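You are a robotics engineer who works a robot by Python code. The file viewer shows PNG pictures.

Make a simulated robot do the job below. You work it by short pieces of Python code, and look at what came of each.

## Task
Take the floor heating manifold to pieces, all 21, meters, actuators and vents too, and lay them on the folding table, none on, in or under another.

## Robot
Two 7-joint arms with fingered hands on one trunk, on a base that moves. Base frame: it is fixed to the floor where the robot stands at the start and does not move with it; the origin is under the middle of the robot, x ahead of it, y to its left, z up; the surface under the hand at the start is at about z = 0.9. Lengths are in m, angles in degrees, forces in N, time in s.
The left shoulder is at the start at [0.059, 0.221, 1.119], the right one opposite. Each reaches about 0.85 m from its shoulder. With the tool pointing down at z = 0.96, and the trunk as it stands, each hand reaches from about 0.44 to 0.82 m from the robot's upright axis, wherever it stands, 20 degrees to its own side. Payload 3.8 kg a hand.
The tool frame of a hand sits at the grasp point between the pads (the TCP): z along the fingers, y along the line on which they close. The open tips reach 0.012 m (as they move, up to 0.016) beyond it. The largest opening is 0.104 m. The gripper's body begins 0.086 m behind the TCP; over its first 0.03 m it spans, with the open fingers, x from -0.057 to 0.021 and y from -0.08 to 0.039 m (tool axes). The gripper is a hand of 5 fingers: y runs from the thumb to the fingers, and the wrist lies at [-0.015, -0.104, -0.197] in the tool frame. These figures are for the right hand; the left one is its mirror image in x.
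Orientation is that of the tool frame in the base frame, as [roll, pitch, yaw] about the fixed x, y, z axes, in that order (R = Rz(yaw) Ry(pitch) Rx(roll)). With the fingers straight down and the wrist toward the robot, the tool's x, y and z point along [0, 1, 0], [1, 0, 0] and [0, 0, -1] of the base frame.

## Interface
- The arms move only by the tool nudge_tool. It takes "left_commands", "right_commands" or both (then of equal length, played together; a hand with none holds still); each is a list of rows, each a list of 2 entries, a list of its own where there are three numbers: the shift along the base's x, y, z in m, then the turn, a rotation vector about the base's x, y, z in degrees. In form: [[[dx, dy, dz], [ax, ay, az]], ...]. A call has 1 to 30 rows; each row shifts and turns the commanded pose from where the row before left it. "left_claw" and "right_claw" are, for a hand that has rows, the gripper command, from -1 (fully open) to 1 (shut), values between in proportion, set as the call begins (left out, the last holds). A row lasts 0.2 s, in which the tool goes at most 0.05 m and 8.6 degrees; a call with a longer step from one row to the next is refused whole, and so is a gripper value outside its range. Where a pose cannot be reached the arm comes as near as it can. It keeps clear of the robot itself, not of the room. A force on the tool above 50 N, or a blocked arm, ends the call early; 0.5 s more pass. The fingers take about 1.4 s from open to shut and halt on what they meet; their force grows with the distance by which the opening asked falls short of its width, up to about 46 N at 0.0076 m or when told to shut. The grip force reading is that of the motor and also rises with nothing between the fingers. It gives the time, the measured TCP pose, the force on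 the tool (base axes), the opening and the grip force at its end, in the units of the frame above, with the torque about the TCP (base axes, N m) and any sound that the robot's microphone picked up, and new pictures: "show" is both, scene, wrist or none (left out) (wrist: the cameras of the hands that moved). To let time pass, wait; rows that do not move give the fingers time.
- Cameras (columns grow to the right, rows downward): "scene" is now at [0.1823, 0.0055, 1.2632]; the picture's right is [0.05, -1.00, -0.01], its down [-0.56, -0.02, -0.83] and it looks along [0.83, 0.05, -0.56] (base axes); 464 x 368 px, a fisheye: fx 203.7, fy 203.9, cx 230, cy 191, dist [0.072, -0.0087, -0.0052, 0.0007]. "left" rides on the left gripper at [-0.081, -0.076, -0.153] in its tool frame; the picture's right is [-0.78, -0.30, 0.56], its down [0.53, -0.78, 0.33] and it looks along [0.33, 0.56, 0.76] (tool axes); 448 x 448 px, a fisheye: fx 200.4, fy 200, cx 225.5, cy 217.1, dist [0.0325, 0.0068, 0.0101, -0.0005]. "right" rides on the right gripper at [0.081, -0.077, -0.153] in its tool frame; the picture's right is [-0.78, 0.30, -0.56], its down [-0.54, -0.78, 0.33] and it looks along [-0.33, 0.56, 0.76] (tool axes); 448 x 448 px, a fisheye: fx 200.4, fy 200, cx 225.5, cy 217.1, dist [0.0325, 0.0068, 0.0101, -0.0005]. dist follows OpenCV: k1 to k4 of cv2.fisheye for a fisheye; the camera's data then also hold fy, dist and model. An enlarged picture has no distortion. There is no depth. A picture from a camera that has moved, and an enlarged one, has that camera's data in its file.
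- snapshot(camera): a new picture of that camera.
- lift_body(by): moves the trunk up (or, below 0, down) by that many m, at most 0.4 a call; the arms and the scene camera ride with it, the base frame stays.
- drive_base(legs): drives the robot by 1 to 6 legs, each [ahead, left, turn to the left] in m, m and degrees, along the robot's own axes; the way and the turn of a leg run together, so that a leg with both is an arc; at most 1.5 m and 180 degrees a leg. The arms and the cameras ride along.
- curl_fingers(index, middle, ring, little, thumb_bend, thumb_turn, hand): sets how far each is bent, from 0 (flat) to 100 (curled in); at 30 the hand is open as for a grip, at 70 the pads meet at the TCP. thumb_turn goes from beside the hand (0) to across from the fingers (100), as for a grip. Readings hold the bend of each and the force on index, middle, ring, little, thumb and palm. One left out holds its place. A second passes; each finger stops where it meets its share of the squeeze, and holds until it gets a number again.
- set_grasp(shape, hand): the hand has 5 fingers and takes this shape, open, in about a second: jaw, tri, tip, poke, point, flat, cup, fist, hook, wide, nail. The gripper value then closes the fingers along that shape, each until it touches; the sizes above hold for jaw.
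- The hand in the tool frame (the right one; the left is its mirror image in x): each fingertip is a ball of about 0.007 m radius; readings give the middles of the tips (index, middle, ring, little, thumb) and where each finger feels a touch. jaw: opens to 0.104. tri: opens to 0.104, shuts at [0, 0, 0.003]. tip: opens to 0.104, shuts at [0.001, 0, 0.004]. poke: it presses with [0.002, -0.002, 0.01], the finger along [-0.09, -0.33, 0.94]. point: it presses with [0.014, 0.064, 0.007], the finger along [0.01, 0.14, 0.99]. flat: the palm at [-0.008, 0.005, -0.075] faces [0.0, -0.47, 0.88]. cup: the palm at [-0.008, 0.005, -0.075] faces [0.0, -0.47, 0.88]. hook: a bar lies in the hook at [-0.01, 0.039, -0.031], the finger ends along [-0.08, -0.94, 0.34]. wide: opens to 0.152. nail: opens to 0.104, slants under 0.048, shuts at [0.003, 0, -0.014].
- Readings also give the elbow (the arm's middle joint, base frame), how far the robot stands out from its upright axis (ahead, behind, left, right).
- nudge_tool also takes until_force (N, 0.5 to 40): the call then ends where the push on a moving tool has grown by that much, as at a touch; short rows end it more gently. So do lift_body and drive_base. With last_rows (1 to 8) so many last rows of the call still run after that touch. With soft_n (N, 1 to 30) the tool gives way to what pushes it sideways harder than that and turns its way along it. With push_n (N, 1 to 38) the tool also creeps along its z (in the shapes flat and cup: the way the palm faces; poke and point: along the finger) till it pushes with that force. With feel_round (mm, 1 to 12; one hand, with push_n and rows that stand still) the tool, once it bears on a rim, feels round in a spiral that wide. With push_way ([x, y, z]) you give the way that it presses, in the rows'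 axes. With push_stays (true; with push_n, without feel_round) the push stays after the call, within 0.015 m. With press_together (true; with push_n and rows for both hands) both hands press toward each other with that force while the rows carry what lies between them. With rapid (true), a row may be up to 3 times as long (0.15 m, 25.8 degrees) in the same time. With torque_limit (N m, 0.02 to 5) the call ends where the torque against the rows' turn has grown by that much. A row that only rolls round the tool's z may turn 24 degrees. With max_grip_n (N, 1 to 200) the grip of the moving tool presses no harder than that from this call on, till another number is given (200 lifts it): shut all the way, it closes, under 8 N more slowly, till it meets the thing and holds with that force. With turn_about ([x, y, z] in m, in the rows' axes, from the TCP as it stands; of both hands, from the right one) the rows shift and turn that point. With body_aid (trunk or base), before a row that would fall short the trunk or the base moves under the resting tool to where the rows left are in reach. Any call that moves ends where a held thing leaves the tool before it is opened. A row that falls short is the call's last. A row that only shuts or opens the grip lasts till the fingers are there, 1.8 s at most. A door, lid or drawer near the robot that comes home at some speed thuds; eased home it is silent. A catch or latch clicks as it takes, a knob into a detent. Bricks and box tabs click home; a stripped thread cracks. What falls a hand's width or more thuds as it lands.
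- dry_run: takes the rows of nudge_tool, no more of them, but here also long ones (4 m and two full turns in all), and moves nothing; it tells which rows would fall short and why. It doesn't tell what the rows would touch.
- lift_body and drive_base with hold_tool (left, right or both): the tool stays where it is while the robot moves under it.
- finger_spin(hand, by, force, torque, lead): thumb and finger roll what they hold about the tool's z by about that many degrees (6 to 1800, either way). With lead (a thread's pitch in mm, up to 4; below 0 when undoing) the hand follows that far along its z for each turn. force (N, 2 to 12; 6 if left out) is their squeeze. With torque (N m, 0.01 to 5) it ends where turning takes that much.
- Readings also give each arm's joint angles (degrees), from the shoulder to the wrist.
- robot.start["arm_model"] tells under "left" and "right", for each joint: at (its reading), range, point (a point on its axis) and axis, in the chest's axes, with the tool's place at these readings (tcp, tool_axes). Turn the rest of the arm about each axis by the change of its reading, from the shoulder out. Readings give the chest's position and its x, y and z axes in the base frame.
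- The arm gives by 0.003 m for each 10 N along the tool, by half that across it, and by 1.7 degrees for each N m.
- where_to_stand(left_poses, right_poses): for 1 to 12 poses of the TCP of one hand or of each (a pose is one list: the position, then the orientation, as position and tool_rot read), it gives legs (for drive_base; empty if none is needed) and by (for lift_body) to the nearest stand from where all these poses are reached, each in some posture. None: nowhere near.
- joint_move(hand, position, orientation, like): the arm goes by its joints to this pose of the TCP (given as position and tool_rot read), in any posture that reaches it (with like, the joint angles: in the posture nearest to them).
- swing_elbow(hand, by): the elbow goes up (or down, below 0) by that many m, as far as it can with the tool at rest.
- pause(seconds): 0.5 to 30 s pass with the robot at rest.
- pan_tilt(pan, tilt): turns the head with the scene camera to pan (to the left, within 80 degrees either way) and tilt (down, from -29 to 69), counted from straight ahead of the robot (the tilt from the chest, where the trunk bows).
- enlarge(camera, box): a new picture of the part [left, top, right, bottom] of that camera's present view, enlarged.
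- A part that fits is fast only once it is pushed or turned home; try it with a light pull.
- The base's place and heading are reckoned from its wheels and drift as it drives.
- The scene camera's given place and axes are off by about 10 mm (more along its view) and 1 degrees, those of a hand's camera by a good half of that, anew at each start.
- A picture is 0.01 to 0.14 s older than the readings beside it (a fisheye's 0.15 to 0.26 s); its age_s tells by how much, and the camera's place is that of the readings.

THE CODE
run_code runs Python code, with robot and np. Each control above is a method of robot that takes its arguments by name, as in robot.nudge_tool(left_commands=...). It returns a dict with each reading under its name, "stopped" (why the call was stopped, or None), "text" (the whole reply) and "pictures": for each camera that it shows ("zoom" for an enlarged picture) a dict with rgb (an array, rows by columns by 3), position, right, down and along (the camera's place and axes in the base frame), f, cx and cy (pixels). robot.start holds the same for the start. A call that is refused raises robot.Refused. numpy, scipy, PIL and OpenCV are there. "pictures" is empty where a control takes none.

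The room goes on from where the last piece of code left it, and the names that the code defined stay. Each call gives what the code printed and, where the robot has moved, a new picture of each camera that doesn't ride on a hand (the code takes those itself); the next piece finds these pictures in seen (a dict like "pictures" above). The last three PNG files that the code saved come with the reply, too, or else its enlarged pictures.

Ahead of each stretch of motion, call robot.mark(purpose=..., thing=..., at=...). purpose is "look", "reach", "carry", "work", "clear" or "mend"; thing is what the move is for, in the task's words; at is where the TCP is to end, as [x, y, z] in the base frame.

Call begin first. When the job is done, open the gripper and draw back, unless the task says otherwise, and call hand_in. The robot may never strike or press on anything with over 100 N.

Request:
begin()

```text
The code runs in /workdir/runs/start0.
t: 0.0
left_position: [0.5166, 0.2744, 1.1707]
left_tool_rot: [-180.0, -0.1, 90.1]
left_ft_force: [0.6, 0.0, 0.1]
left_torque: [-0.04, -0.01, -0.02]
left_gripper_width: 0.1039
left_finger_force: 0.0
left_shape: jaw
left_bend: [30.0, 30.0, 30.0, 30.0, 30.0, 97.0]
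left_finger forces: [0.0, 0.0, 0.0, 0.1, 0.0, 0.1]
left_fingertips: [[-0.0068, 0.0578, 0.0029], [0.0109, 0.0588, 0.0045], [0.0283, 0.06, 0.0], [0.043, 0.0565, -0.0195], [-0.0004, -0.0585, 0.0021]]
left_joint angles: [90.9, 49.4, -32.2, 102.1, 64.6, -112.8, 32.7]
left_elbow: [0.2645, 0.4305, 1.115]
right_position: [0.4911, -0.063, 1.2267]
right_tool_rot: [-179.9, 0.0, 90.0]
right_ft_force: [0.8, -0.7, 0.0]
right_torque: [-0.04, -0.01, -0.01]
right_gripper_width: 0.1033
right_finger_force: 0.1
right_shape: jaw
right_bend: [30.0, 30.0, 30.0, 30.0, 30.0, 97.0]
right_finger forces: [0.1, 0.0, 0.0, 0.0, 0.0, 0.0]
right_fingertips: [[0.0064, 0.0576, 0.0033], [-0.0116, 0.0593, 0.0041], [-0.0274, 0.0587, 0.0001], [-0.0428, 0.0576, -0.019], [-0.0005, -0.0592, 0.0013]]
right_joint angles: [133.3, 31.2, -78.3, 93.3, -92.5, 100.0, -118.4]
right_elbow: [0.2785, -0.3477, 1.2691]
trunk travel left (down, up): [-0.2, 0.256]
robot x, y, heading: [0.0011, 0.0011, -0.1]
stands out: [0.592, 0.325, 0.512, 0.418]
chest position: [0.0197, -0.001, 1.1259]
chest axes: [[0.9851, 0.0, -0.1722], [0.0, 1.0, -0.0001], [0.1722, 0.0001, 0.9851]]
head pan, tilt: [2.9, 24.0]
at 0 s; pictures: scene
```

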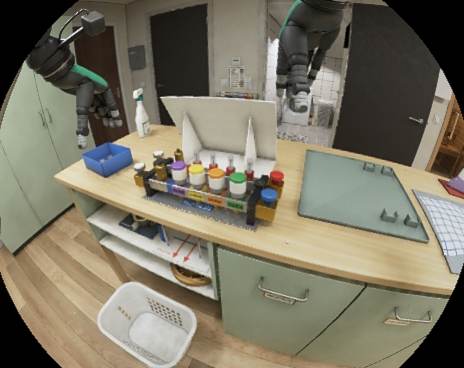

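```python
import json
print({k:(v if k not in('pictures','text') else None) for k,v in robot.start.items()})
from PIL import Image
import cv2
def save(p,name,s=1):
    im=Image.fromarray(p['rgb'])
    if s!=1: im=im.resize((int(im.width*s),int(im.height*s)),Image.LANCZOS)
    im.save(name)
r=robot.enlarge(camera='scene',box=[120,120,300,250]); save(r['pictures']['zoom'],'a.png',1); print(r['text']); print({k:v for k,v in r['pictures']['zoom'].items() if k!='rgb'}, r['pictures']['zoom']['rgb'].shape)
r=robot.enlarge(camera='scene',box=[280,120,464,270]); save(r['pictures']['zoom'],'b.png',1)
r=robot.snapshot(camera='scene'); save(r['pictures']['scene'],'c.png',2.5)
```

```text
{'stopped': None, 'text': None, 't': 0.0, 'left_position': [0.5166, 0.2744, 1.1707], 'left_tool_rot': [-180.0, -0.1, 90.1], 'left_ft_force': [0.6, 0.0, 0.1], 'left_torque': [-0.04, -0.01, -0.02], 'left_gripper_width': 0.1039, 'left_finger_force': 0.0, 'left_shape': 'jaw', 'left_bend': [30.0, 30.0, 30.0, 30.0, 30.0, 97.0], 'left_finger forces': [0.0, 0.0, 0.0, 0.1, 0.0, 0.1], 'left_fingertips': [[-0.0068, 0.0578, 0.0029], [0.0109, 0.0588, 0.0045], [0.0283, 0.06, 0.0], [0.043, 0.0565, -0.0195], [-0.0004, -0.0585, 0.0021]], 'left_joint angles': [90.9, 49.4, -32.2, 102.1, 64.6, -112.8, 32.7], 'left_elbow': [0.2645, 0.4305, 1.115], 'right_position': [0.4911, -0.063, 1.2267], 'right_tool_rot': [-179.9, 0.0, 90.0], 'right_ft_force': [0.8, -0.7, 0.0], 'right_torque': [-0.04, -0.01, -0.01], 'right_gripper_width': 0.1033, 'right_finger_force': 0.1, 'right_shape': 'jaw', 'right_bend': [30.0, 30.0, 30.0, 30.0, 30.0, 97.0], 'right_finger forces': [0.1, 0.0, 0.0, 0.0, 0.0, 0.0], 'right_fingertips': [[0.0064, 0.0576, 0.0033], [-0.0116, 0.0593, 0.0041], [-0.0274, 0.0587, 0.0001], [-0.0428, 0.0576, -0.019], [-0.0005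, -0.0592, 0.0013]], 'right_joint angles': [133.3, 31.2, -78.3, 93.3, -92.5, 100.0, -118.4], 'right_elbow': [0.2785, -0.3477, 1.2691], 'trunk travel left (down, up)': [-0.2, 0.256], 'robot x, y, heading': [0.0011, 0.0011, -0.1], 'stands out': [0.592, 0.325, 0.512, 0.418], 'chest position': [0.0197, -0.001, 1.1259], 'chest axes': [[0.9851, 0.0, -0.1722], [0.0, 1.0, -0.0001], [0.1722, 0.0001, 0.9851]], 'head pan, tilt': [2.9, 24.0], 'pictures': None, 'arm_model': {'left': {'at': [90.88, 49.42, -32.24, 102.08, 64.58, -112.78, 32.73], 'range': [[-66.0, 170.0], [-23.0, 147.0], [-147.0, 147.0], [2.0, 144.0], [-164.0, 164.0], [-115.0, 115.0], [-172.0, 172.0]], 'point': [[0.0396, 0.152, 0.0002], [0.0396, 0.221, 0.0002], [0.0966, 0.2876, 0.0011], [0.2412, 0.4326, 0.0284], [0.2883, 0.4001, 0.1212], [0.3434, 0.289, 0.3066], [0.3836, 0.2889, 0.269]], 'axis': [[0.0, -1.0, -0.0001], [-0.0157, -0.0001, 0.9999], [-0.6504, -0.7595, -0.0102], [0.6507, -0.5502, -0.5233], [-0.2471, 0.4983, -0.8311], [-0.3692, -0.8414, -0.3947], [-0.7303, 0.0, 0.6831]], 'slides': [False, False, False, False, False, False, False], 'tcp': [0.4803, 0.2739, 0.1302], 'tool_axes': [[-0.0001, 1.0, -0.0002], [0.9851, 0.0001, 0.1722], [0.1722, -0.0002, -0.9851]]}, 'right': {'at': [133.34, 31.21, -78.28, 93.27, -92.5, 100.03, -118.4], 'range': [[-66.0, 170.0], [-23.0, 147.0], [-147.0, 147.0], [2.0, 144.0], [-164.0, 164.0], [-115.0, 115.0], [-172.0, 172.0]], 'point': [[0.0396, -0.1521, 0.0002], [0.0396, -0.2212, 0.0002], [0.0941, -0.2666, 0.0516], [0.228, -0.3477, 0.1863], [0.2671, -0.2708, 0.253], [0.3102, -0.0777, 0.356], [0.3504, -0.0777, 0.3184]], 'axis': [[0.0, -1.0, -0.0001], [0.6866, 0.0, -0.727], [0.6218, -0.5183, 0.5872], [-0.7488, -0.1738, 0.6396], [0.1935, 0.8656, 0.4618], [-0.6007, 0.4767, -0.6418], [0.7302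, 0.0001, -0.6833]], 'slides': [False, False, False, False, False, False, False], 'tcp': [0.447, -0.0627, 0.1797], 'tool_axes': [[0.0009, 1.0, 0.001], [0.9851, -0.001, 0.1719], [0.1719, 0.0009, -0.9851]]}}}
2.34 times; it has an f, cx and cy of its own
{'position': array([0.1823, 0.0055, 1.2632]), 'right': array([ 0.0502, -0.9987, -0.0087]), 'down': array([-0.5571, -0.0207, -0.8302]), 'along': array([ 0.8289,  0.0465, -0.5574]), 'f': 476.4, 'cx': 289.0, 'cy': 248.4, 'age_s': 0.19} (464, 464, 3)
at 0 s; pictures: a.png, b.png, c.png
```

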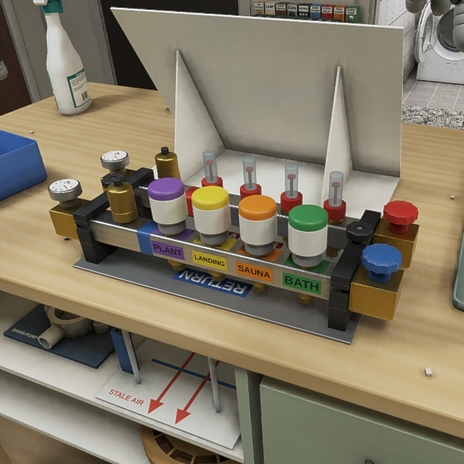

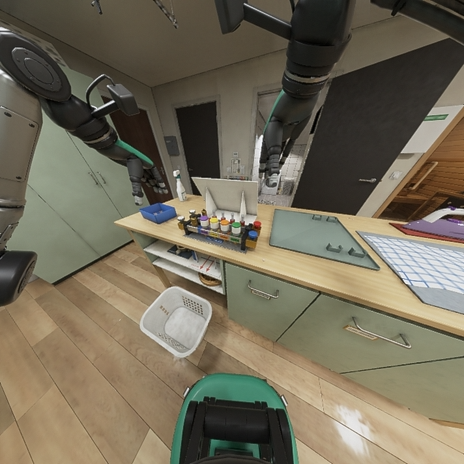

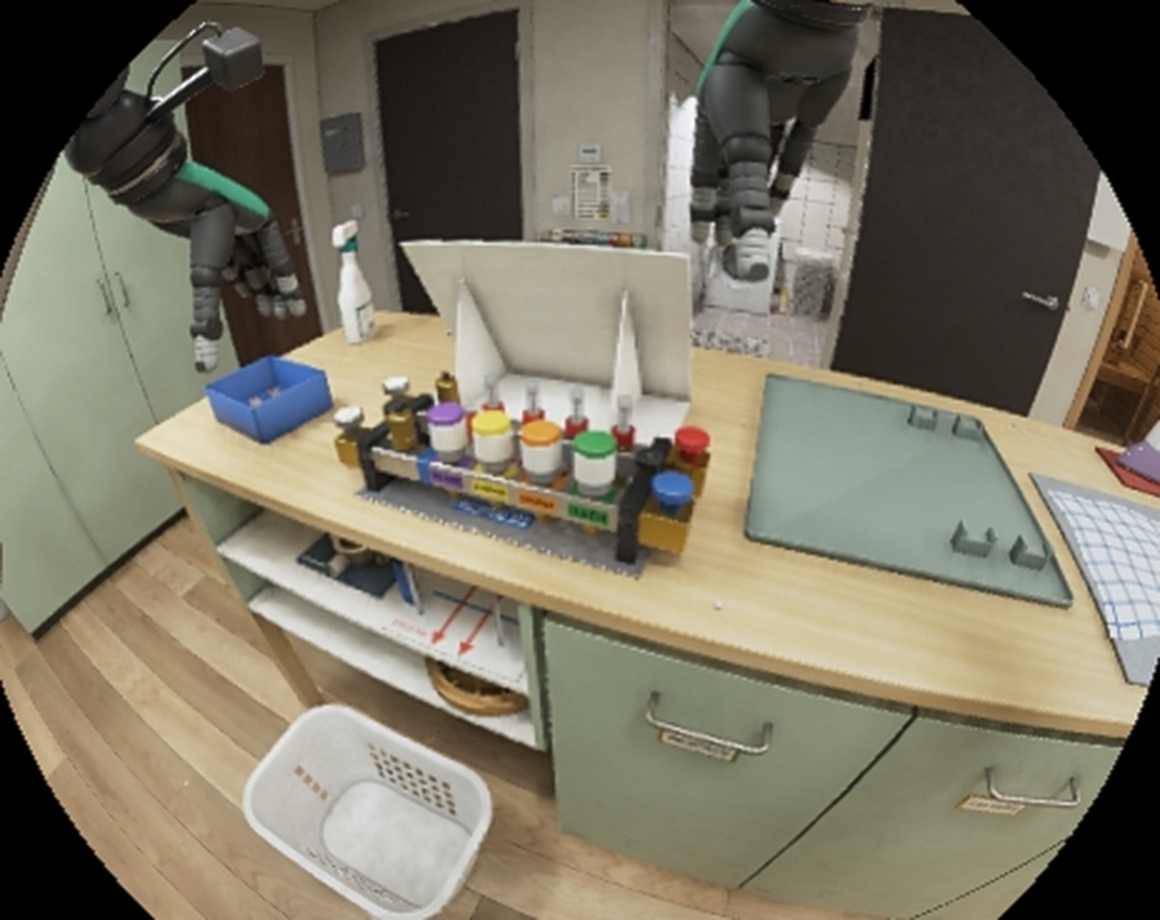

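```python
def zoom(cam,box,name,s=2):
    r=robot.enlarge(camera=cam,box=box); p=r['pictures']['zoom']; save(p,name,s); print(name,r['text'],p['f'],p['cx'],p['cy']); return p
za=zoom('scene',[128,135,206,213],'a.png')
zb=zoom('scene',[212,150,290,228],'b.png')
zc=zoom('scene',[170,145,248,223],'c.png')
```

```text
a.png 5.30 times; it has an f, cx and cy of its own 1078.8 591.8 331.3
b.png 5.76 times; it has an f, cx and cy of its own 1174.2 105.6 243.9
c.png 5.76 times; it has an f, cx and cy of its own 1172.4 358.3 274.6
at 0 s; pictures: a.png, b.png, c.png
```

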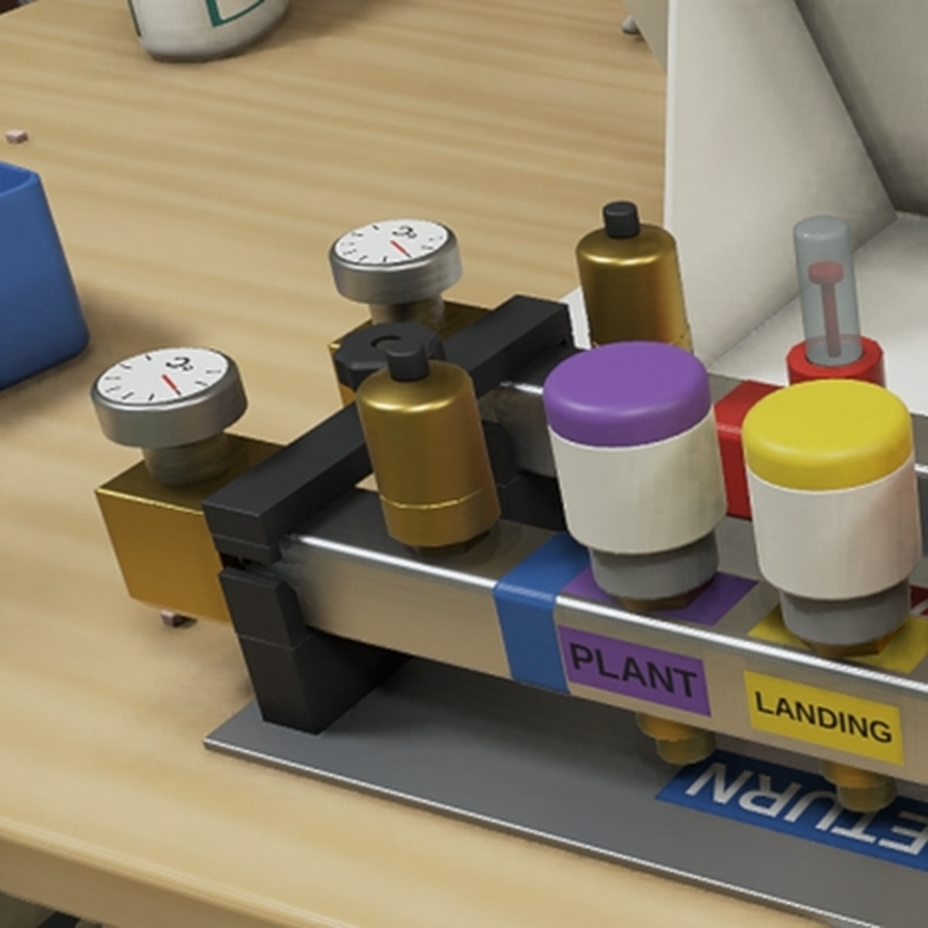

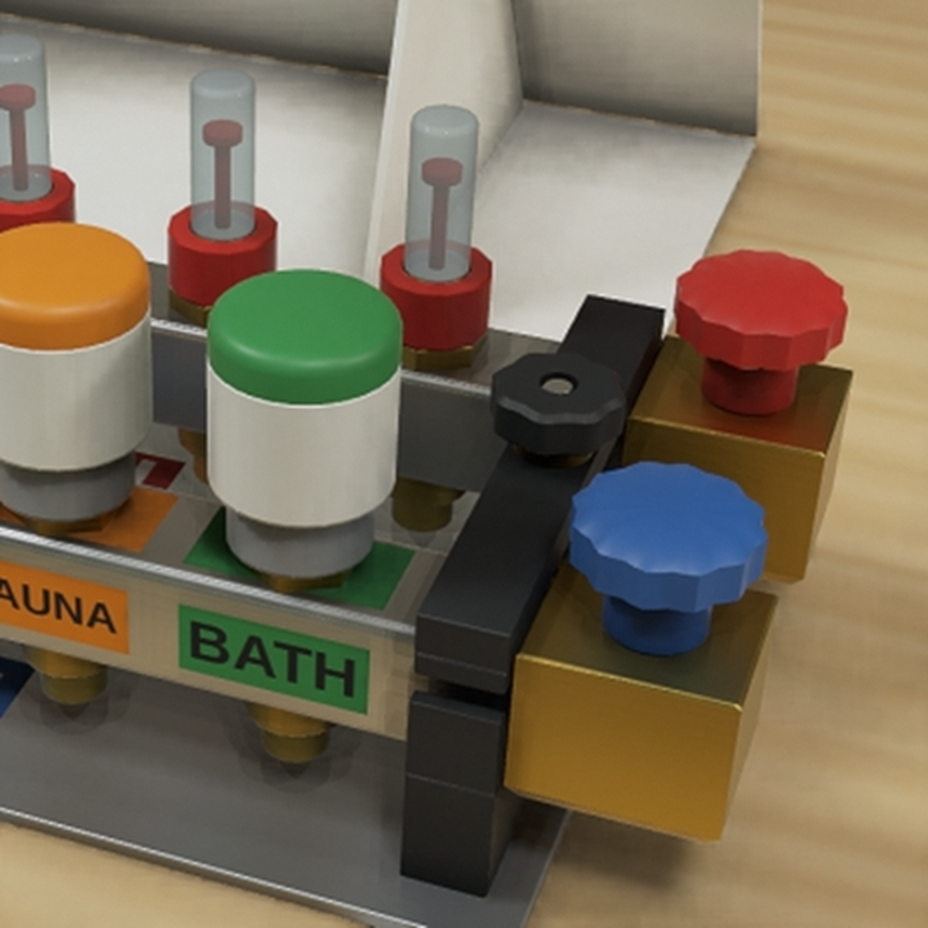

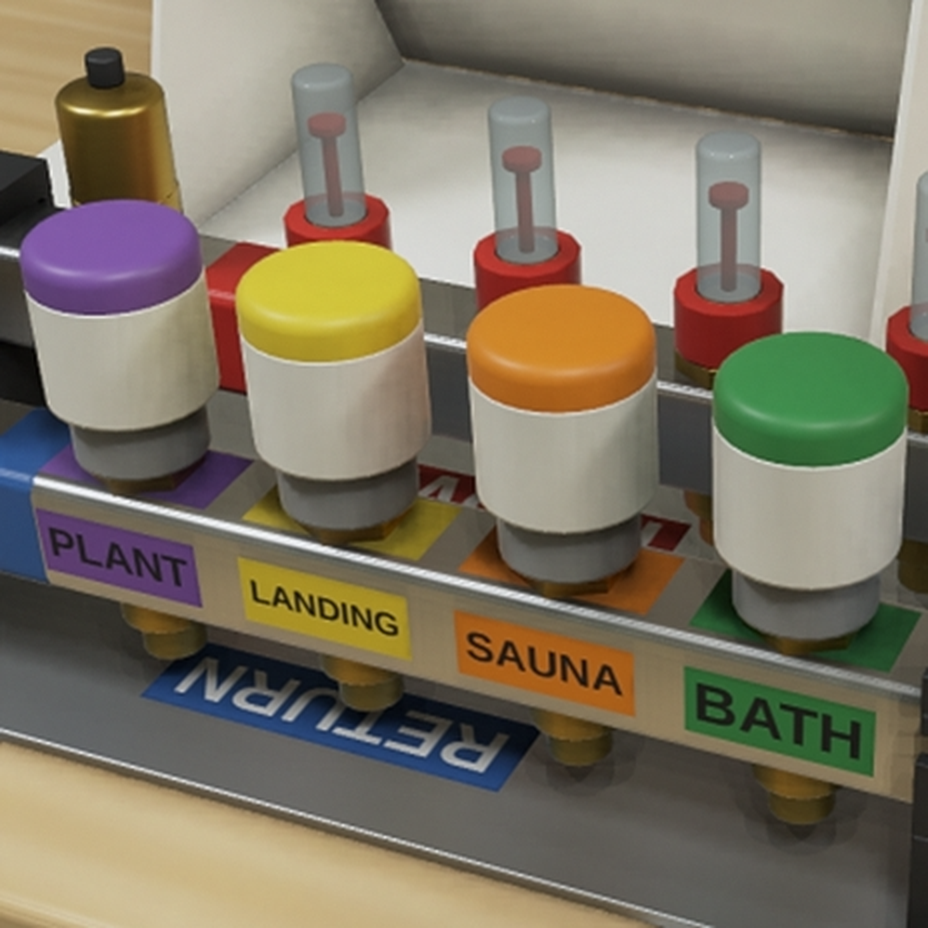

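```python
za=zoom('scene',[205,50,270,115],'a.png')
zb=zoom('scene',[295,135,435,250],'b.png')
l=robot.snapshot(camera='left')['pictures']['left']; rr=robot.snapshot(camera='right')['pictures']['right']
Image.fromarray(np.hstack([l['rgb'],rr['rgb']])).resize((1792,896),Image.LANCZOS).save('c.png')
print({k:v for k,v in l.items() if k!='rgb'})
```

```text
a.png 5.46 times; it has an f, cx and cy of its own 1113.1 183.5 895.0
b.png 2.00 times; it has an f, cx and cy of its own 408.4 -134.0 227.1
{'position': array([0.4406, 0.1929, 1.3241]), 'right': array([-0.2956, -0.7764, -0.5566]), 'down': array([-0.7772,  0.5343, -0.3325]), 'along': array([ 0.5555,  0.3343, -0.7613]), 'f': 200.4, 'cx': 225.5, 'cy': 217.1, 'fy': 200.0, 'dist': array([ 0.0325,  0.0068,  0.0101, -0.0005]), 'model': 'fisheye', 'age_s': 0.222}
at 0 s; pictures: a.png, b.png, c.png
```

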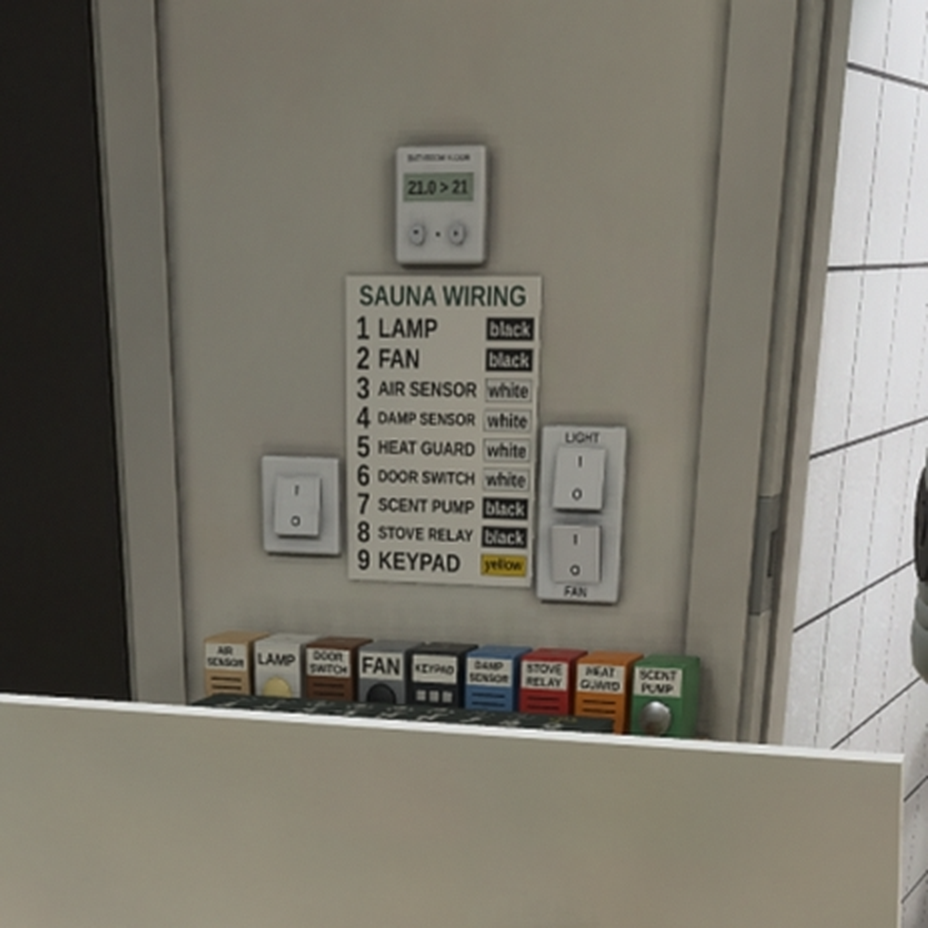

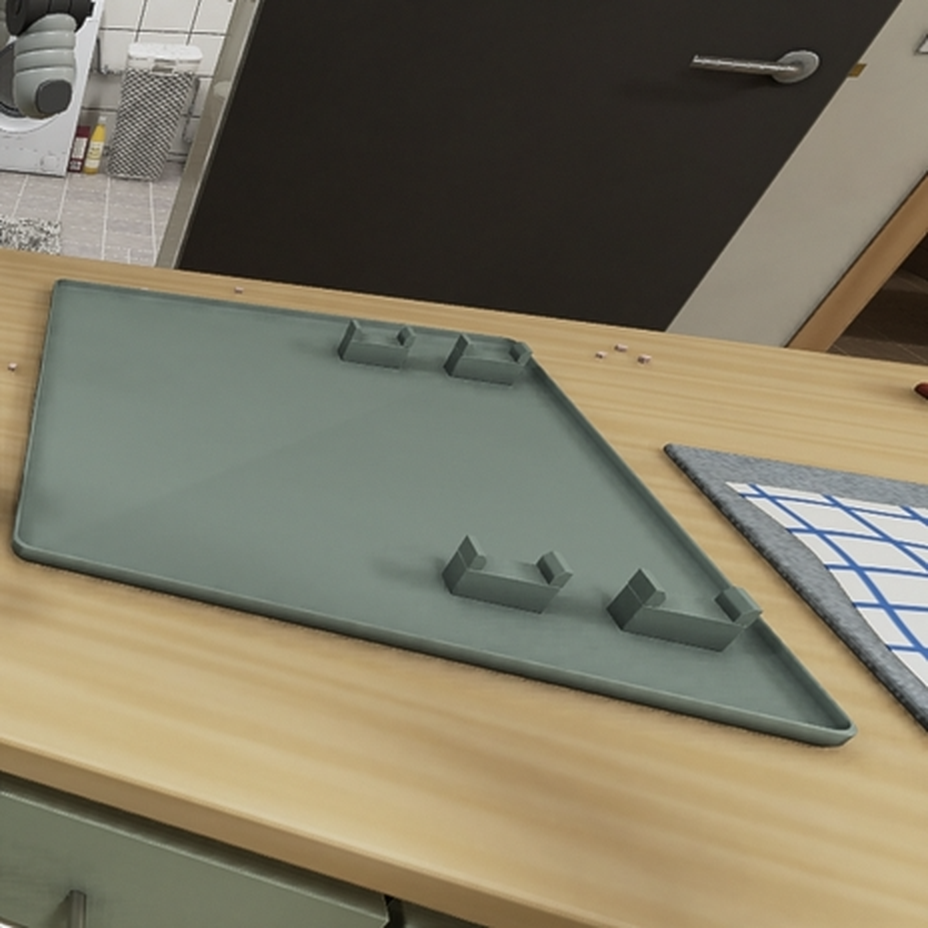

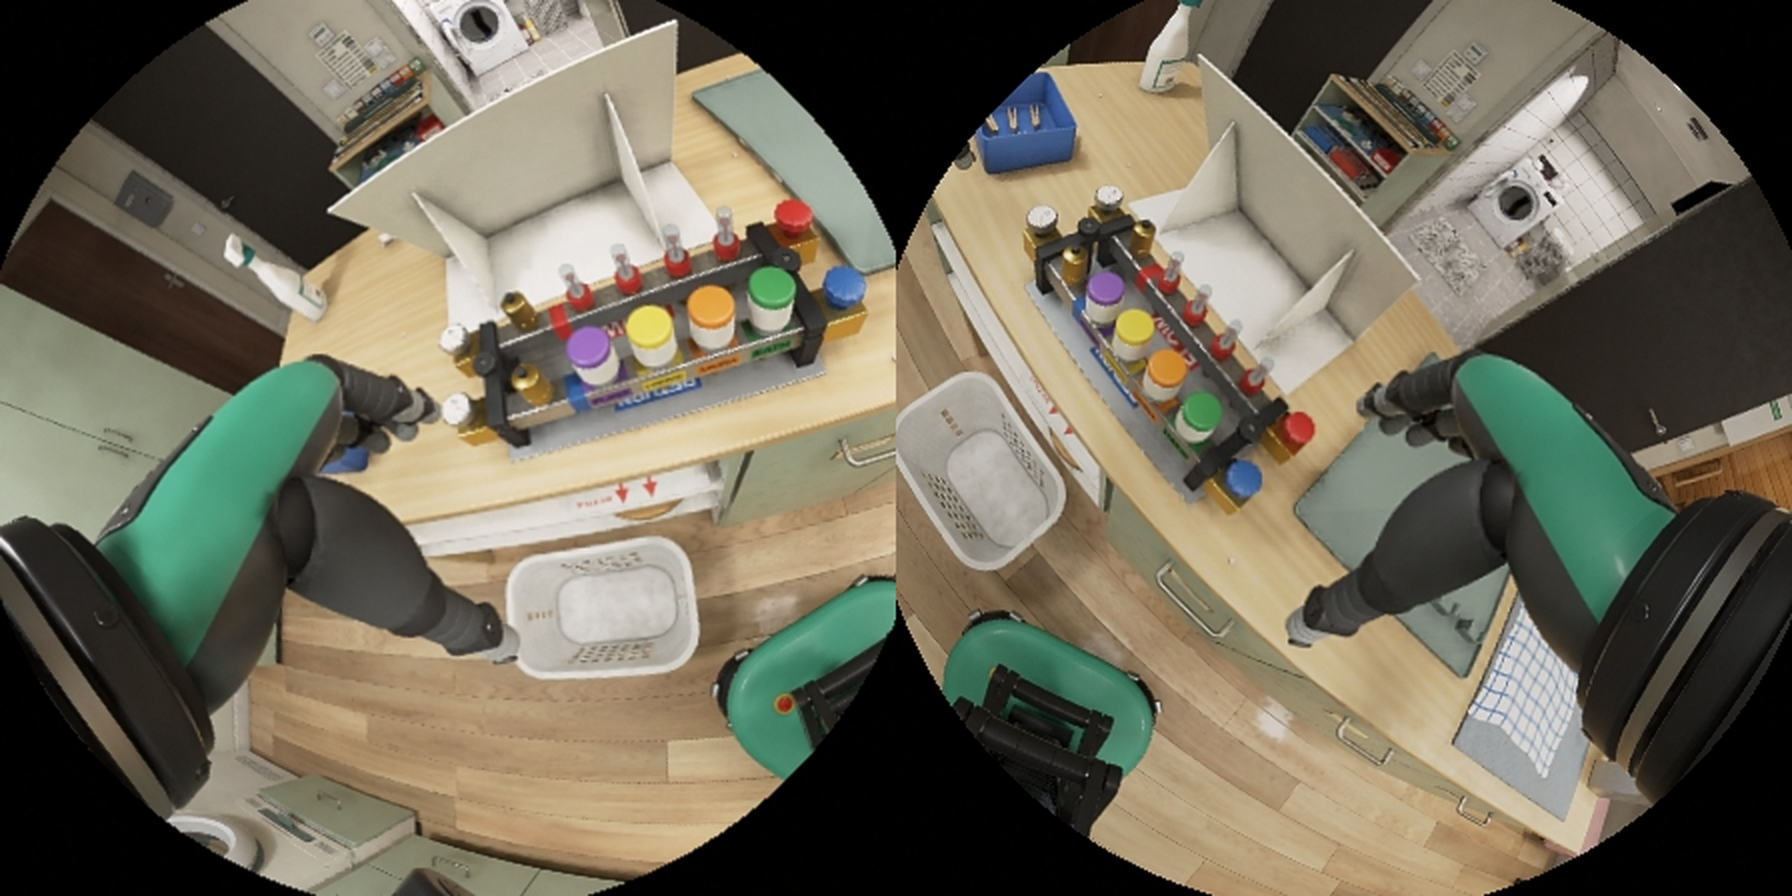

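```python
zl1=zoom('left',[205,125,325,245],'a.png')
zl2=zoom('left',[320,85,440,205],'b.png')
zr1=zoom('right',[50,85,170,205],'c.png')
```

```text
a.png 3.26 times; it has an f, cx and cy of its own 653.2 71.5 348.8
b.png 1.07 times; it has an f, cx and cy of its own 215.4 -14.1 461.8
c.png 2.08 times; it has an f, cx and cy of its own 416.8 566.3 450.4
at 0 s; pictures: a.png, b.png, c.png
```

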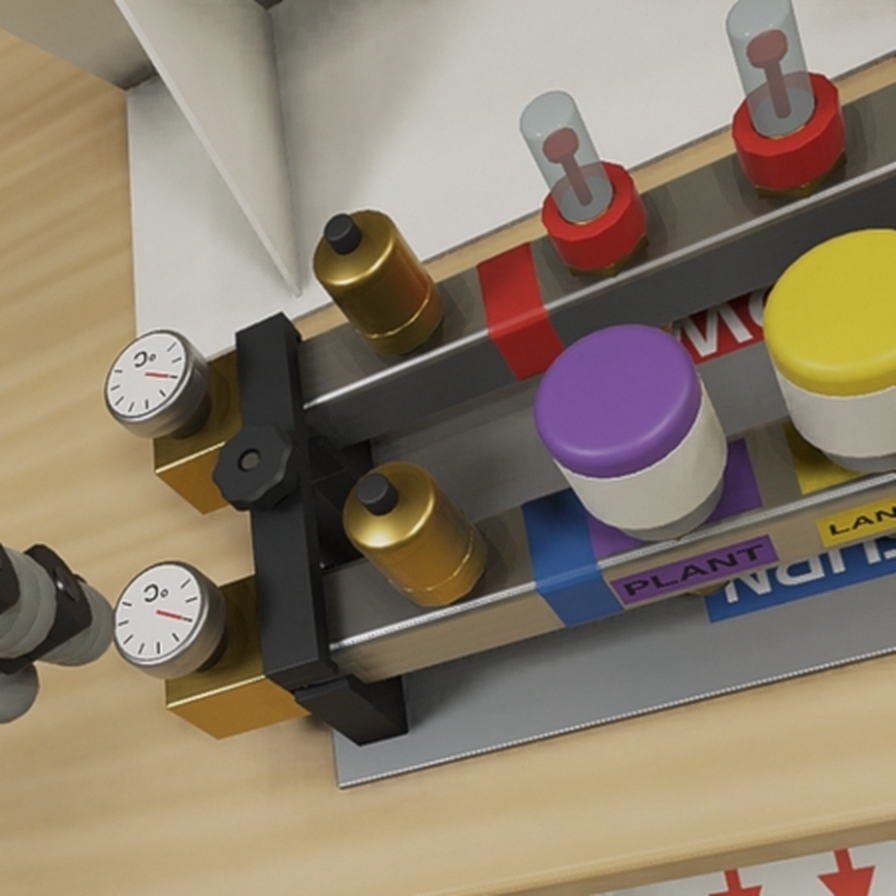

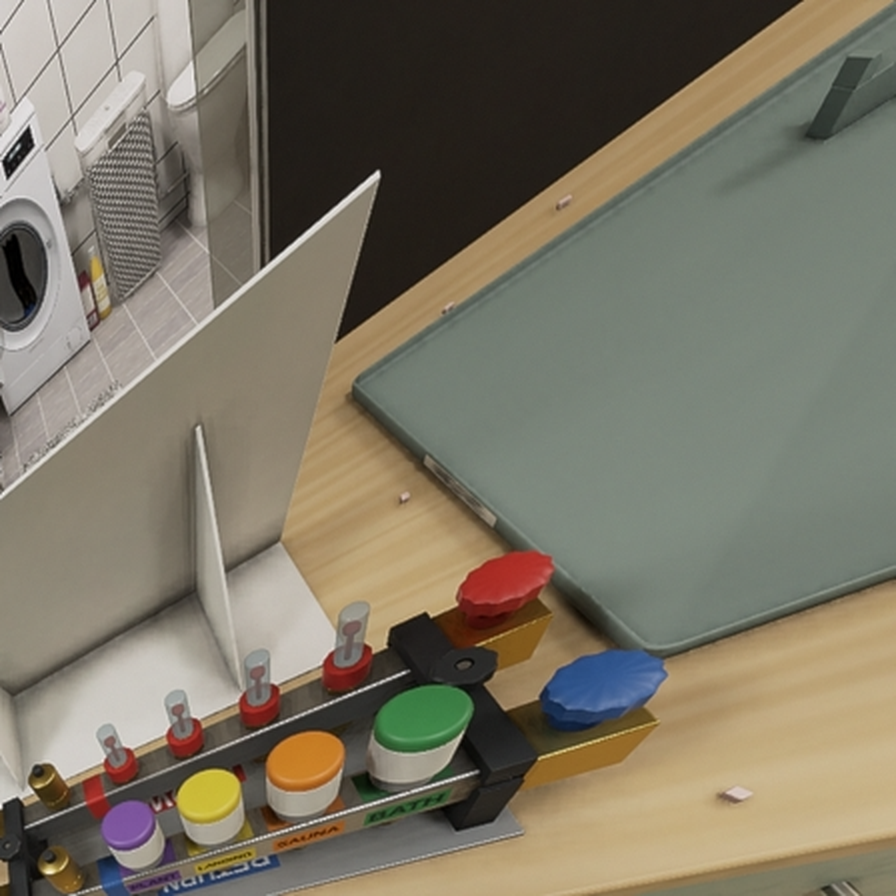

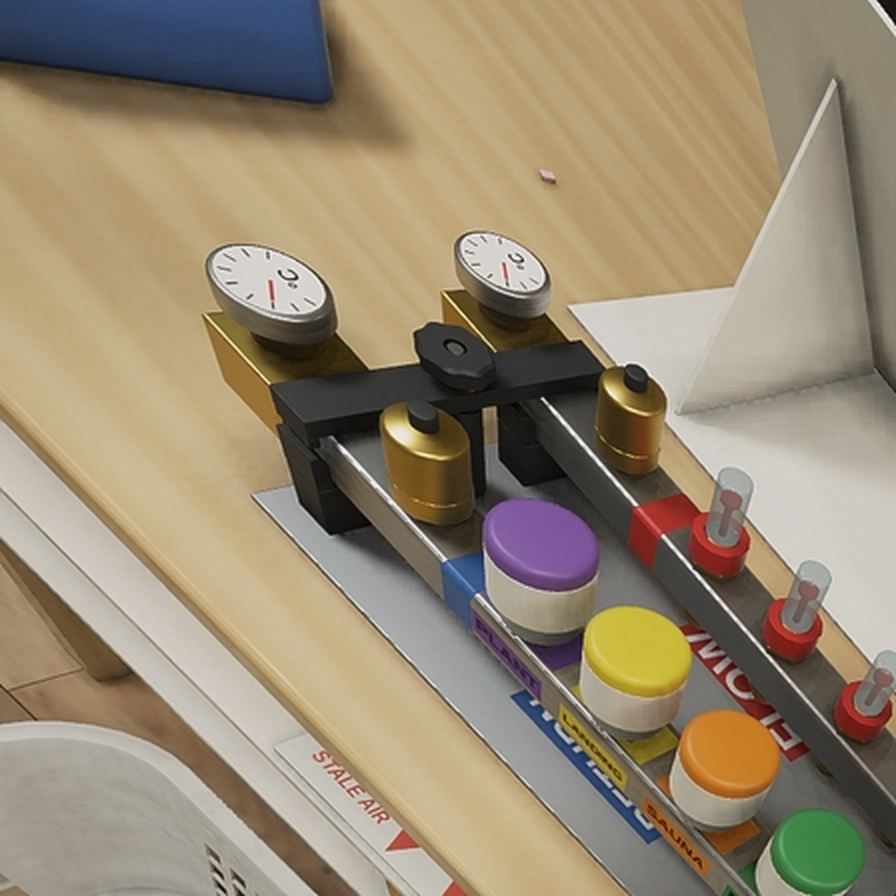

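```python
zr2=zoom('right',[105,155,220,270],'a.png')
zs1=zoom('scene',[128,135,206,213],'x.png')
zs2=zoom('scene',[212,150,290,228],'x.png')
zs3=zoom('scene',[170,145,248,223],'x.png')
zs0=zoom('scene',[125,120,295,240],'b.png')
zs4=zoom('scene',[50,80,180,210],'c.png')
import os; os.remove('x.png')
```

```text
a.png 3.34 times; it has an f, cx and cy of its own 668.8 466.4 242.6
x.png 5.30 times; it has an f, cx and cy of its own 1078.8 591.8 331.3
x.png 5.76 times; it has an f, cx and cy of its own 1174.2 105.6 243.9
x.png 5.76 times; it has an f, cx and cy of its own 1172.4 358.3 274.6
b.png 2.49 times; it has an f, cx and cy of its own 507.4 291.7 263.6
c.png 2.22 times; it has an f, cx and cy of its own 453.1 577.1 382.6
at 0 s; pictures: a.png, b.png, c.png
```

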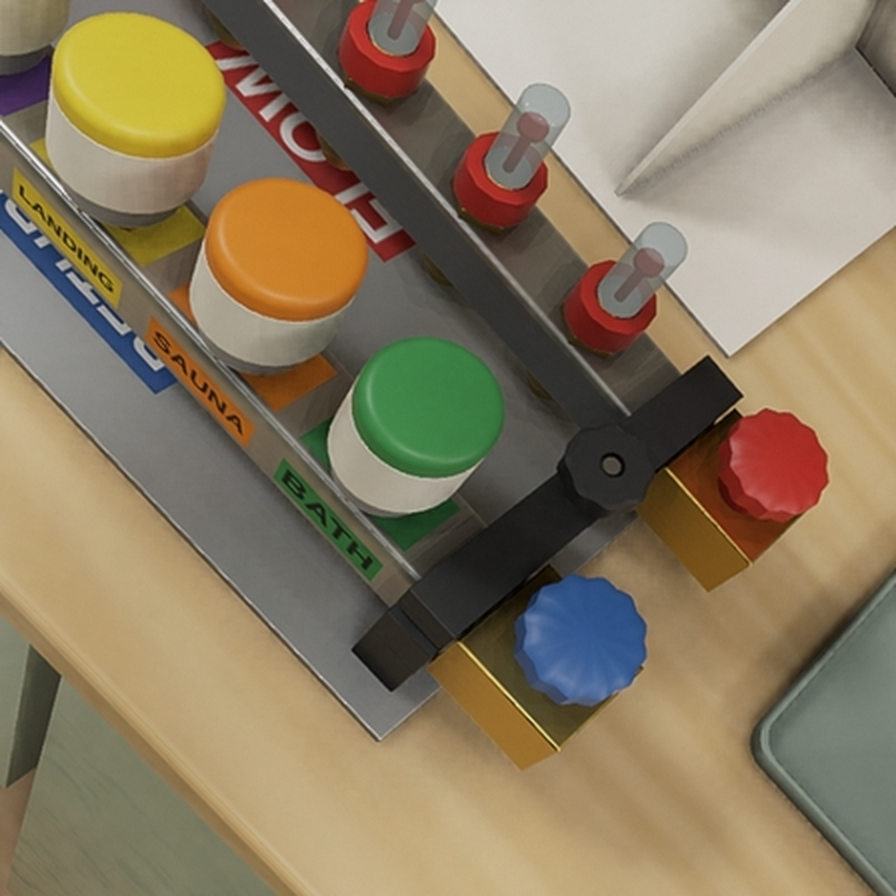

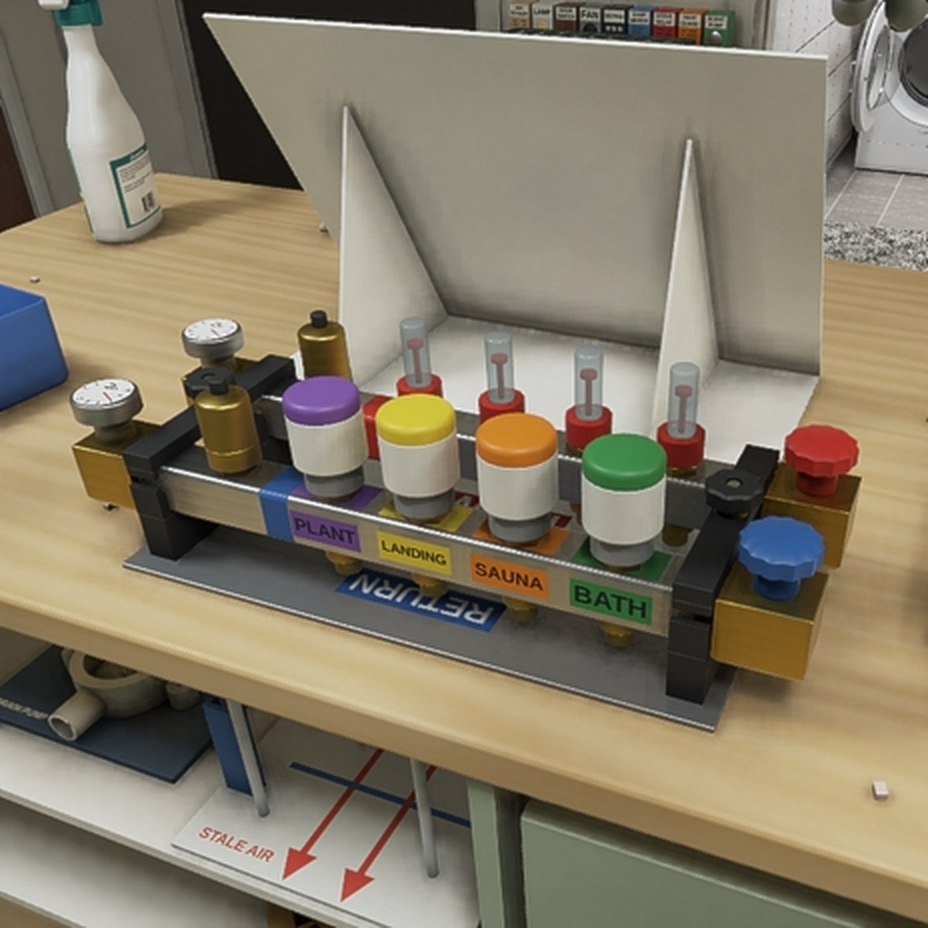

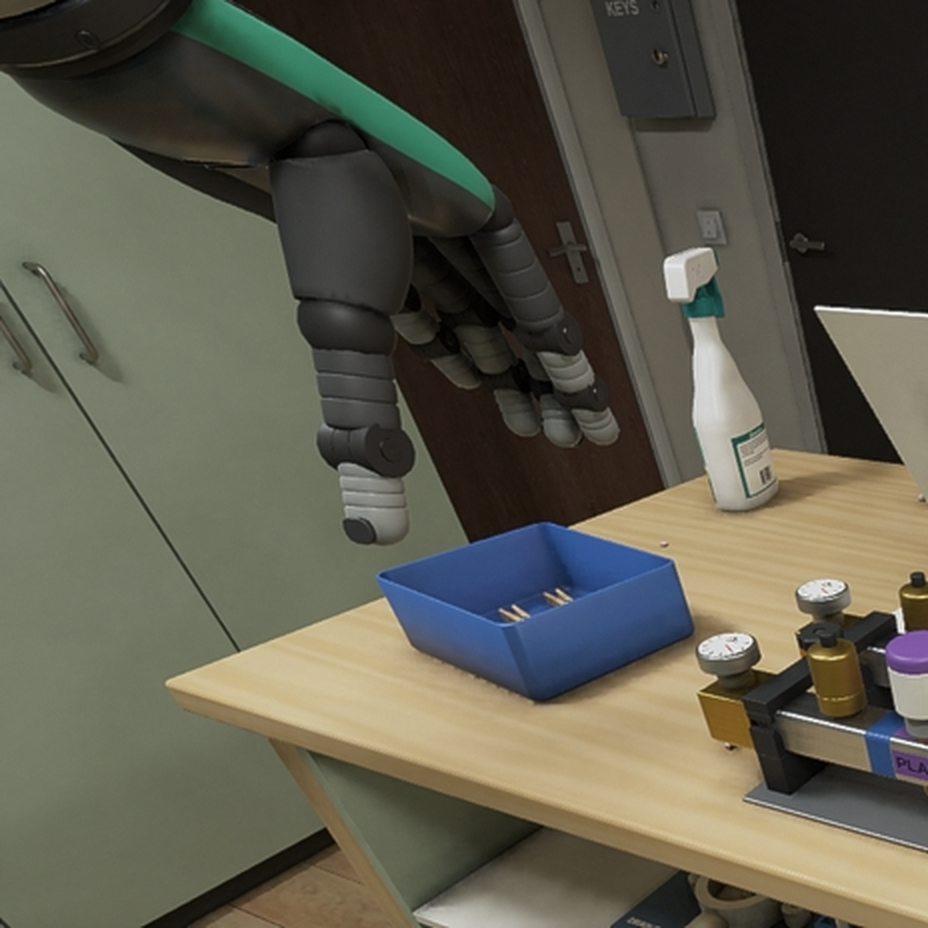

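```python
from scipy.optimize import least_squares
from scipy.spatial.transform import Rotation as Rot
np.set_printoptions(precision=4,suppress=True,linewidth=150)
def ray(p,u,v,s=2):
    u=(u+0.5)/s-0.5; v=(v+0.5)/s-0.5
    if p.get('model')=='fisheye':
        K=np.array([[p['f'],0,p['cx']],[0,p['fy'],p['cy']],[0,0,1.]])
        x,y=cv2.fisheye.undistortPoints(np.array([[[u,v]]],float),K,np.array(p['dist']))[0,0]
    else: x=(u-p['cx'])/p['f']; y=(v-p['cy'])/p['f']
    d=p['right']*x+p['down']*y+p['along']; return np.array(p['position']),d/np.linalg.norm(d)
def proj(p,X,s=2):
    X=np.atleast_2d(X)-p['position']; c=np.stack([X@p['right'],X@p['down'],X@p['along']],1)
    if p.get('model')=='fisheye':
        r=np.hypot(c[:,0],c[:,1]); th=np.arctan2(r,c[:,2]); k=p['dist']; td=th*(1+k[0]*th**2+k[1]*th**4+k[2]*th**6+k[3]*th**8)
        u=p['f']*td*c[:,0]/r+p['cx']; v=p['fy']*td*c[:,1]/r+p['cy']
    else: u=p['f']*c[:,0]/c[:,2]+p['cx']; v=p['f']*c[:,1]/c[:,2]+p['cy']
    return (np.stack([u,v],1)+0.5)*s-0.5
def tri(rays):
    A=np.zeros((3,3));b=np.zeros(3)
    for o,d in rays:
        M=np.eye(3)-np.outer(d,d);A+=M;b+=M@o
    X=np.linalg.solve(A,b); return X,[round(1000*np.linalg.norm(np.cross(X-o,d)),1) for o,d in rays]
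def onz(p,u,v,z,s=2):
    o,d=ray(p,u,v,s); return o+d*(z-o[2])/d[2]
for z_ in (zl1,zl2,zr1,zr2): pass
obs={
'thN':[('s',zs1,167,381),('l',zl1,156,620),('r',zr1,269,281)],
'thF':[('s',zs1,393,244),('l',zl1,150,375),('r',zr1,502,262)],
'ventN':[('s',zs1,404,349),('l',zl1,374,489),('r',zr1,421,411)],
'ventF':[('s',zs1,620,207),('l',zl1,340,228),('r',zr1,636,372)],
'knobL':[('s',zs1,389,343),('l',zl1,249,460),('r',zr1,455,347)],
'knobR':[('s',zs2,556,384),('l',zl2,464,663),('r',zr2,611,464)],
'purple':[('s',zs3,110,236),('l',zl1,616,392),('r',zr1,541,540)],
'yellow':[('s',zs3,328,279),('l',zl2,210,793),('r',zr2,139,78)],
'orange':[('s',zs3,561,325),('l',zl2,306,758),('r',zr2,287,243)],
'green':[('s',zs3,811,375),('l',zl2,425,716),('r',zr2,430,403)],
'blue':[('s',zs2,668,510),('l',zl2,607,683),('r',zr2,583,638)],
'red':[('s',zs2,762,288),('l',zl2,506,579),('r',zr2,777,462)],
'm1':[('s',zs3,321,74),('l',zl1,547,112),('r',zr1,736,479)],
'm2':[('s',zs3,519,107),('l',zl2,177,697),('r',zr1,815,574)],
'm3':[('s',zs3,728,143),('l',zl2,257,658),('r',zr2,546,105)],
'm4':[('s',zs2,444,116),('l',zl2,355,610),('r',zr2,665,245)],
'plNL':[('s',zs1,205,741),('l',zl1,339,785),('r',zr1,251,493)],
'plNR':[('s',zs0,716,727),('l',zl2,523,831),('r',zr2,380,739)],
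'bdNR':[('l',zl2,283,541),('s',zs2,757,137),('r',zr2,None,None)],
'bdR0':[('r',zr2,729,356)],
'goldNL':[('s',zs1,96,491),('l',zl1,167,709),('r',zr1,203,314)],
'goldNR':[('s',zs2,740,707),('l',zl2,659,720),('r',zr2,558,749)],
'goldFR':[('s',zs2,826,455),('l',zl2,551,613),('r',zr2,750,565)],
}
for k,v in obs.items():
    rs=[ray(p,u,w) for c,p,u,w in v if u is not None]
    if len(rs)>1: print(k,*tri(rs))
zz=zoom('left',[365,113,395,143],'a.png')
zz=zoom('scene',[255,282,305,312],'b.png')
```

```text
thN [0.7033 0.3191 0.9987] [np.float64(4.3), np.float64(2.9), np.float64(1.6)]
thF [0.792  0.2854 1.0026] [np.float64(3.1), np.float64(1.0), np.float64(2.2)]
ventN [0.6732 0.2342 1.0253] [np.float64(2.6), np.float64(0.2), np.float64(2.5)]
ventF [0.7637 0.2027 1.0271] [np.float64(2.9), np.float64(0.7), np.float64(2.4)]
knobL [0.7371 0.2685 0.9954] [np.float64(3.3), np.float64(1.2), np.float64(2.2)]
knobR [ 0.6284 -0.0444  0.9953] [np.float64(2.5), np.float64(3.0), np.float64(3.5)]
purple [0.6491 0.1695 1.0312] [np.float64(2.7), np.float64(0.4), np.float64(2.9)]
yellow [0.6305 0.1164 1.0316] [np.float64(2.6), np.float64(1.1), np.float64(3.5)]
orange [0.6126 0.0642 1.0311] [np.float64(2.8), np.float64(1.4), np.float64(3.8)]
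green [0.5941 0.0116 1.0306] [np.float64(2.7), np.float64(1.6), np.float64(3.8)]
blue [ 0.5689 -0.061   1.0018] [np.float64(2.2), np.float64(1.8), np.float64(3.5)]
red [ 0.6607 -0.0924  1.0012] [np.float64(2.3), np.float64(1.9), np.float64(3.4)]
m1 [0.7422 0.1394 1.0318] [np.float64(2.5), np.float64(1.1), np.float64(2.9)]
m2 [0.7219 0.0858 1.0325] [np.float64(2.5), np.float64(1.5), np.float64(3.2)]
m3 [0.7054 0.0333 1.031 ] [np.float64(2.5), np.float64(1.8), np.float64(3.2)]
m4 [ 0.6867 -0.0196  1.0315] [np.float64(2.2), np.float64(2.3), np.float64(3.1)]
plNL [0.6629 0.3142 0.9064] [np.float64(3.2), np.float64(1.3), np.float64(2.1)]
plNR [ 0.5428 -0.0359  0.9064] [np.float64(2.3), np.float64(1.8), np.float64(3.4)]
bdNR [ 0.9365 -0.1434  0.908 ] [np.float64(0.1), np.float64(0.1)]
goldNL [0.6891 0.339  0.9719] [np.float64(3.2), np.float64(2.0), np.float64(1.3)]
goldNR [ 0.5464 -0.0764  0.9719] [np.float64(2.3), np.float64(3.1), np.float64(3.5)]
goldFR [ 0.6383 -0.108   0.9711] [np.float64(2.1), np.float64(3.0), np.float64(3.2)]
a.png 6.55 times; it has an f, cx and cy of its own 1312.3 -1124.2 1007.0
b.png 7.75 times; it has an f, cx and cy of its own 1578.4 -205.5 -681.0
at 0 s; pictures: a.png, b.png
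```

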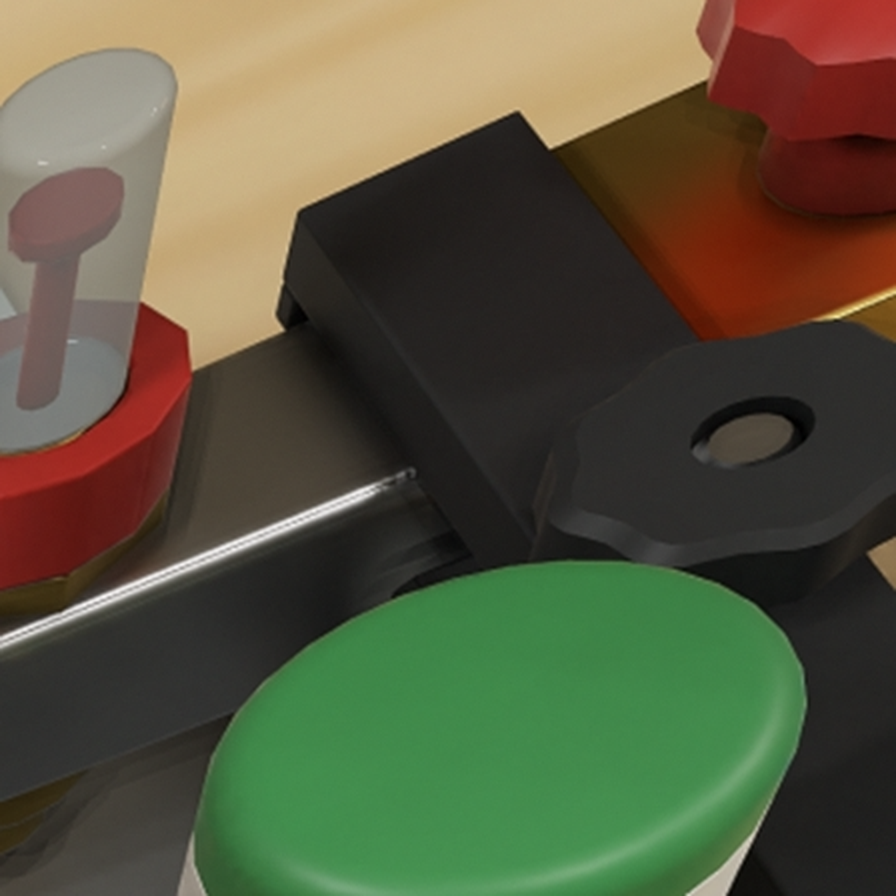

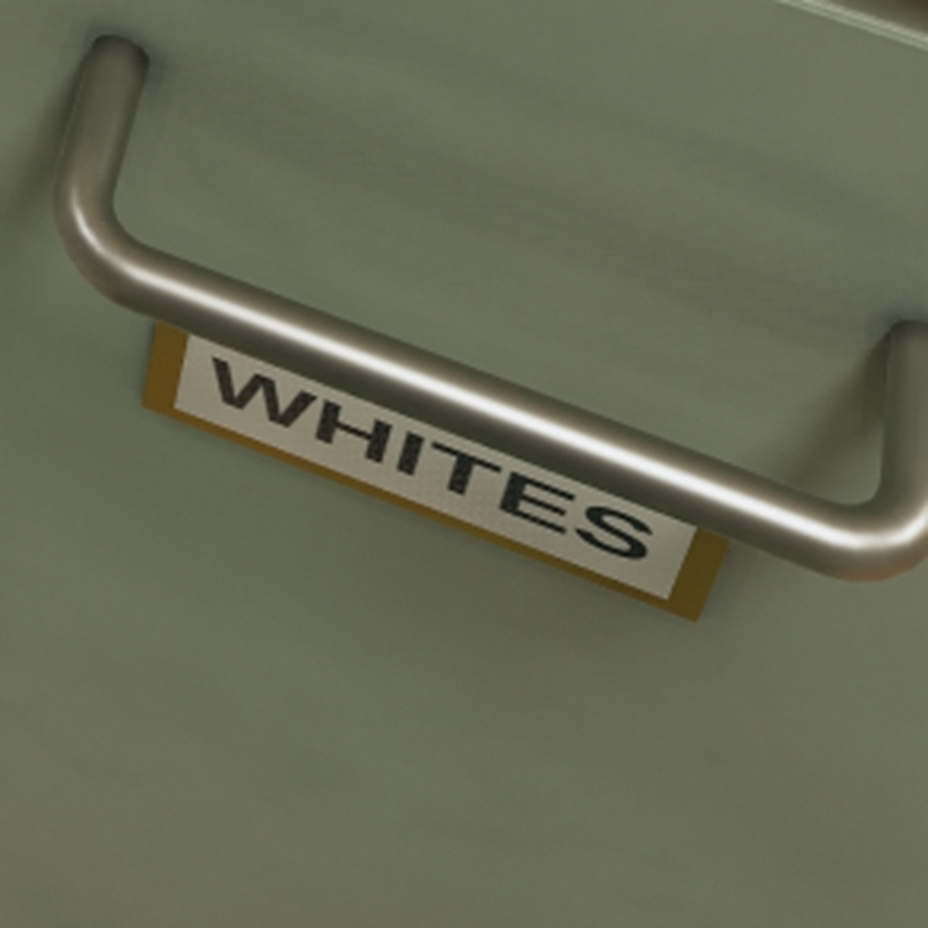

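```python
def zoomat(cam,X,half,name,s=2,base=None):
    p=base or robot.snapshot(camera=cam)['pictures'][cam]
    u,v=proj(p,X,1)[0]
    H,W=p['rgb'].shape[:2]
    box=[int(max(0,u-half)),int(max(0,v-half)),int(min(W,u+half)),int(min(H,v+half))]
    r=robot.enlarge(camera=cam,box=box); z=r['pictures']['zoom']
    if name: save(z,name,s)
    return z
Xl=onz(zl2,460,490,0.91); print(Xl)
zoomat('left',Xl,12,'a.png')
zoomat('scene',[0.598,0.01,0.97],20,'b.png')
zoomat('scene',[0.69,-0.02,0.99],20,'c.png');
```

```text
[ 0.8342 -0.2317  0.91  ]
at 0 s; pictures: a.png, b.png, c.png
```

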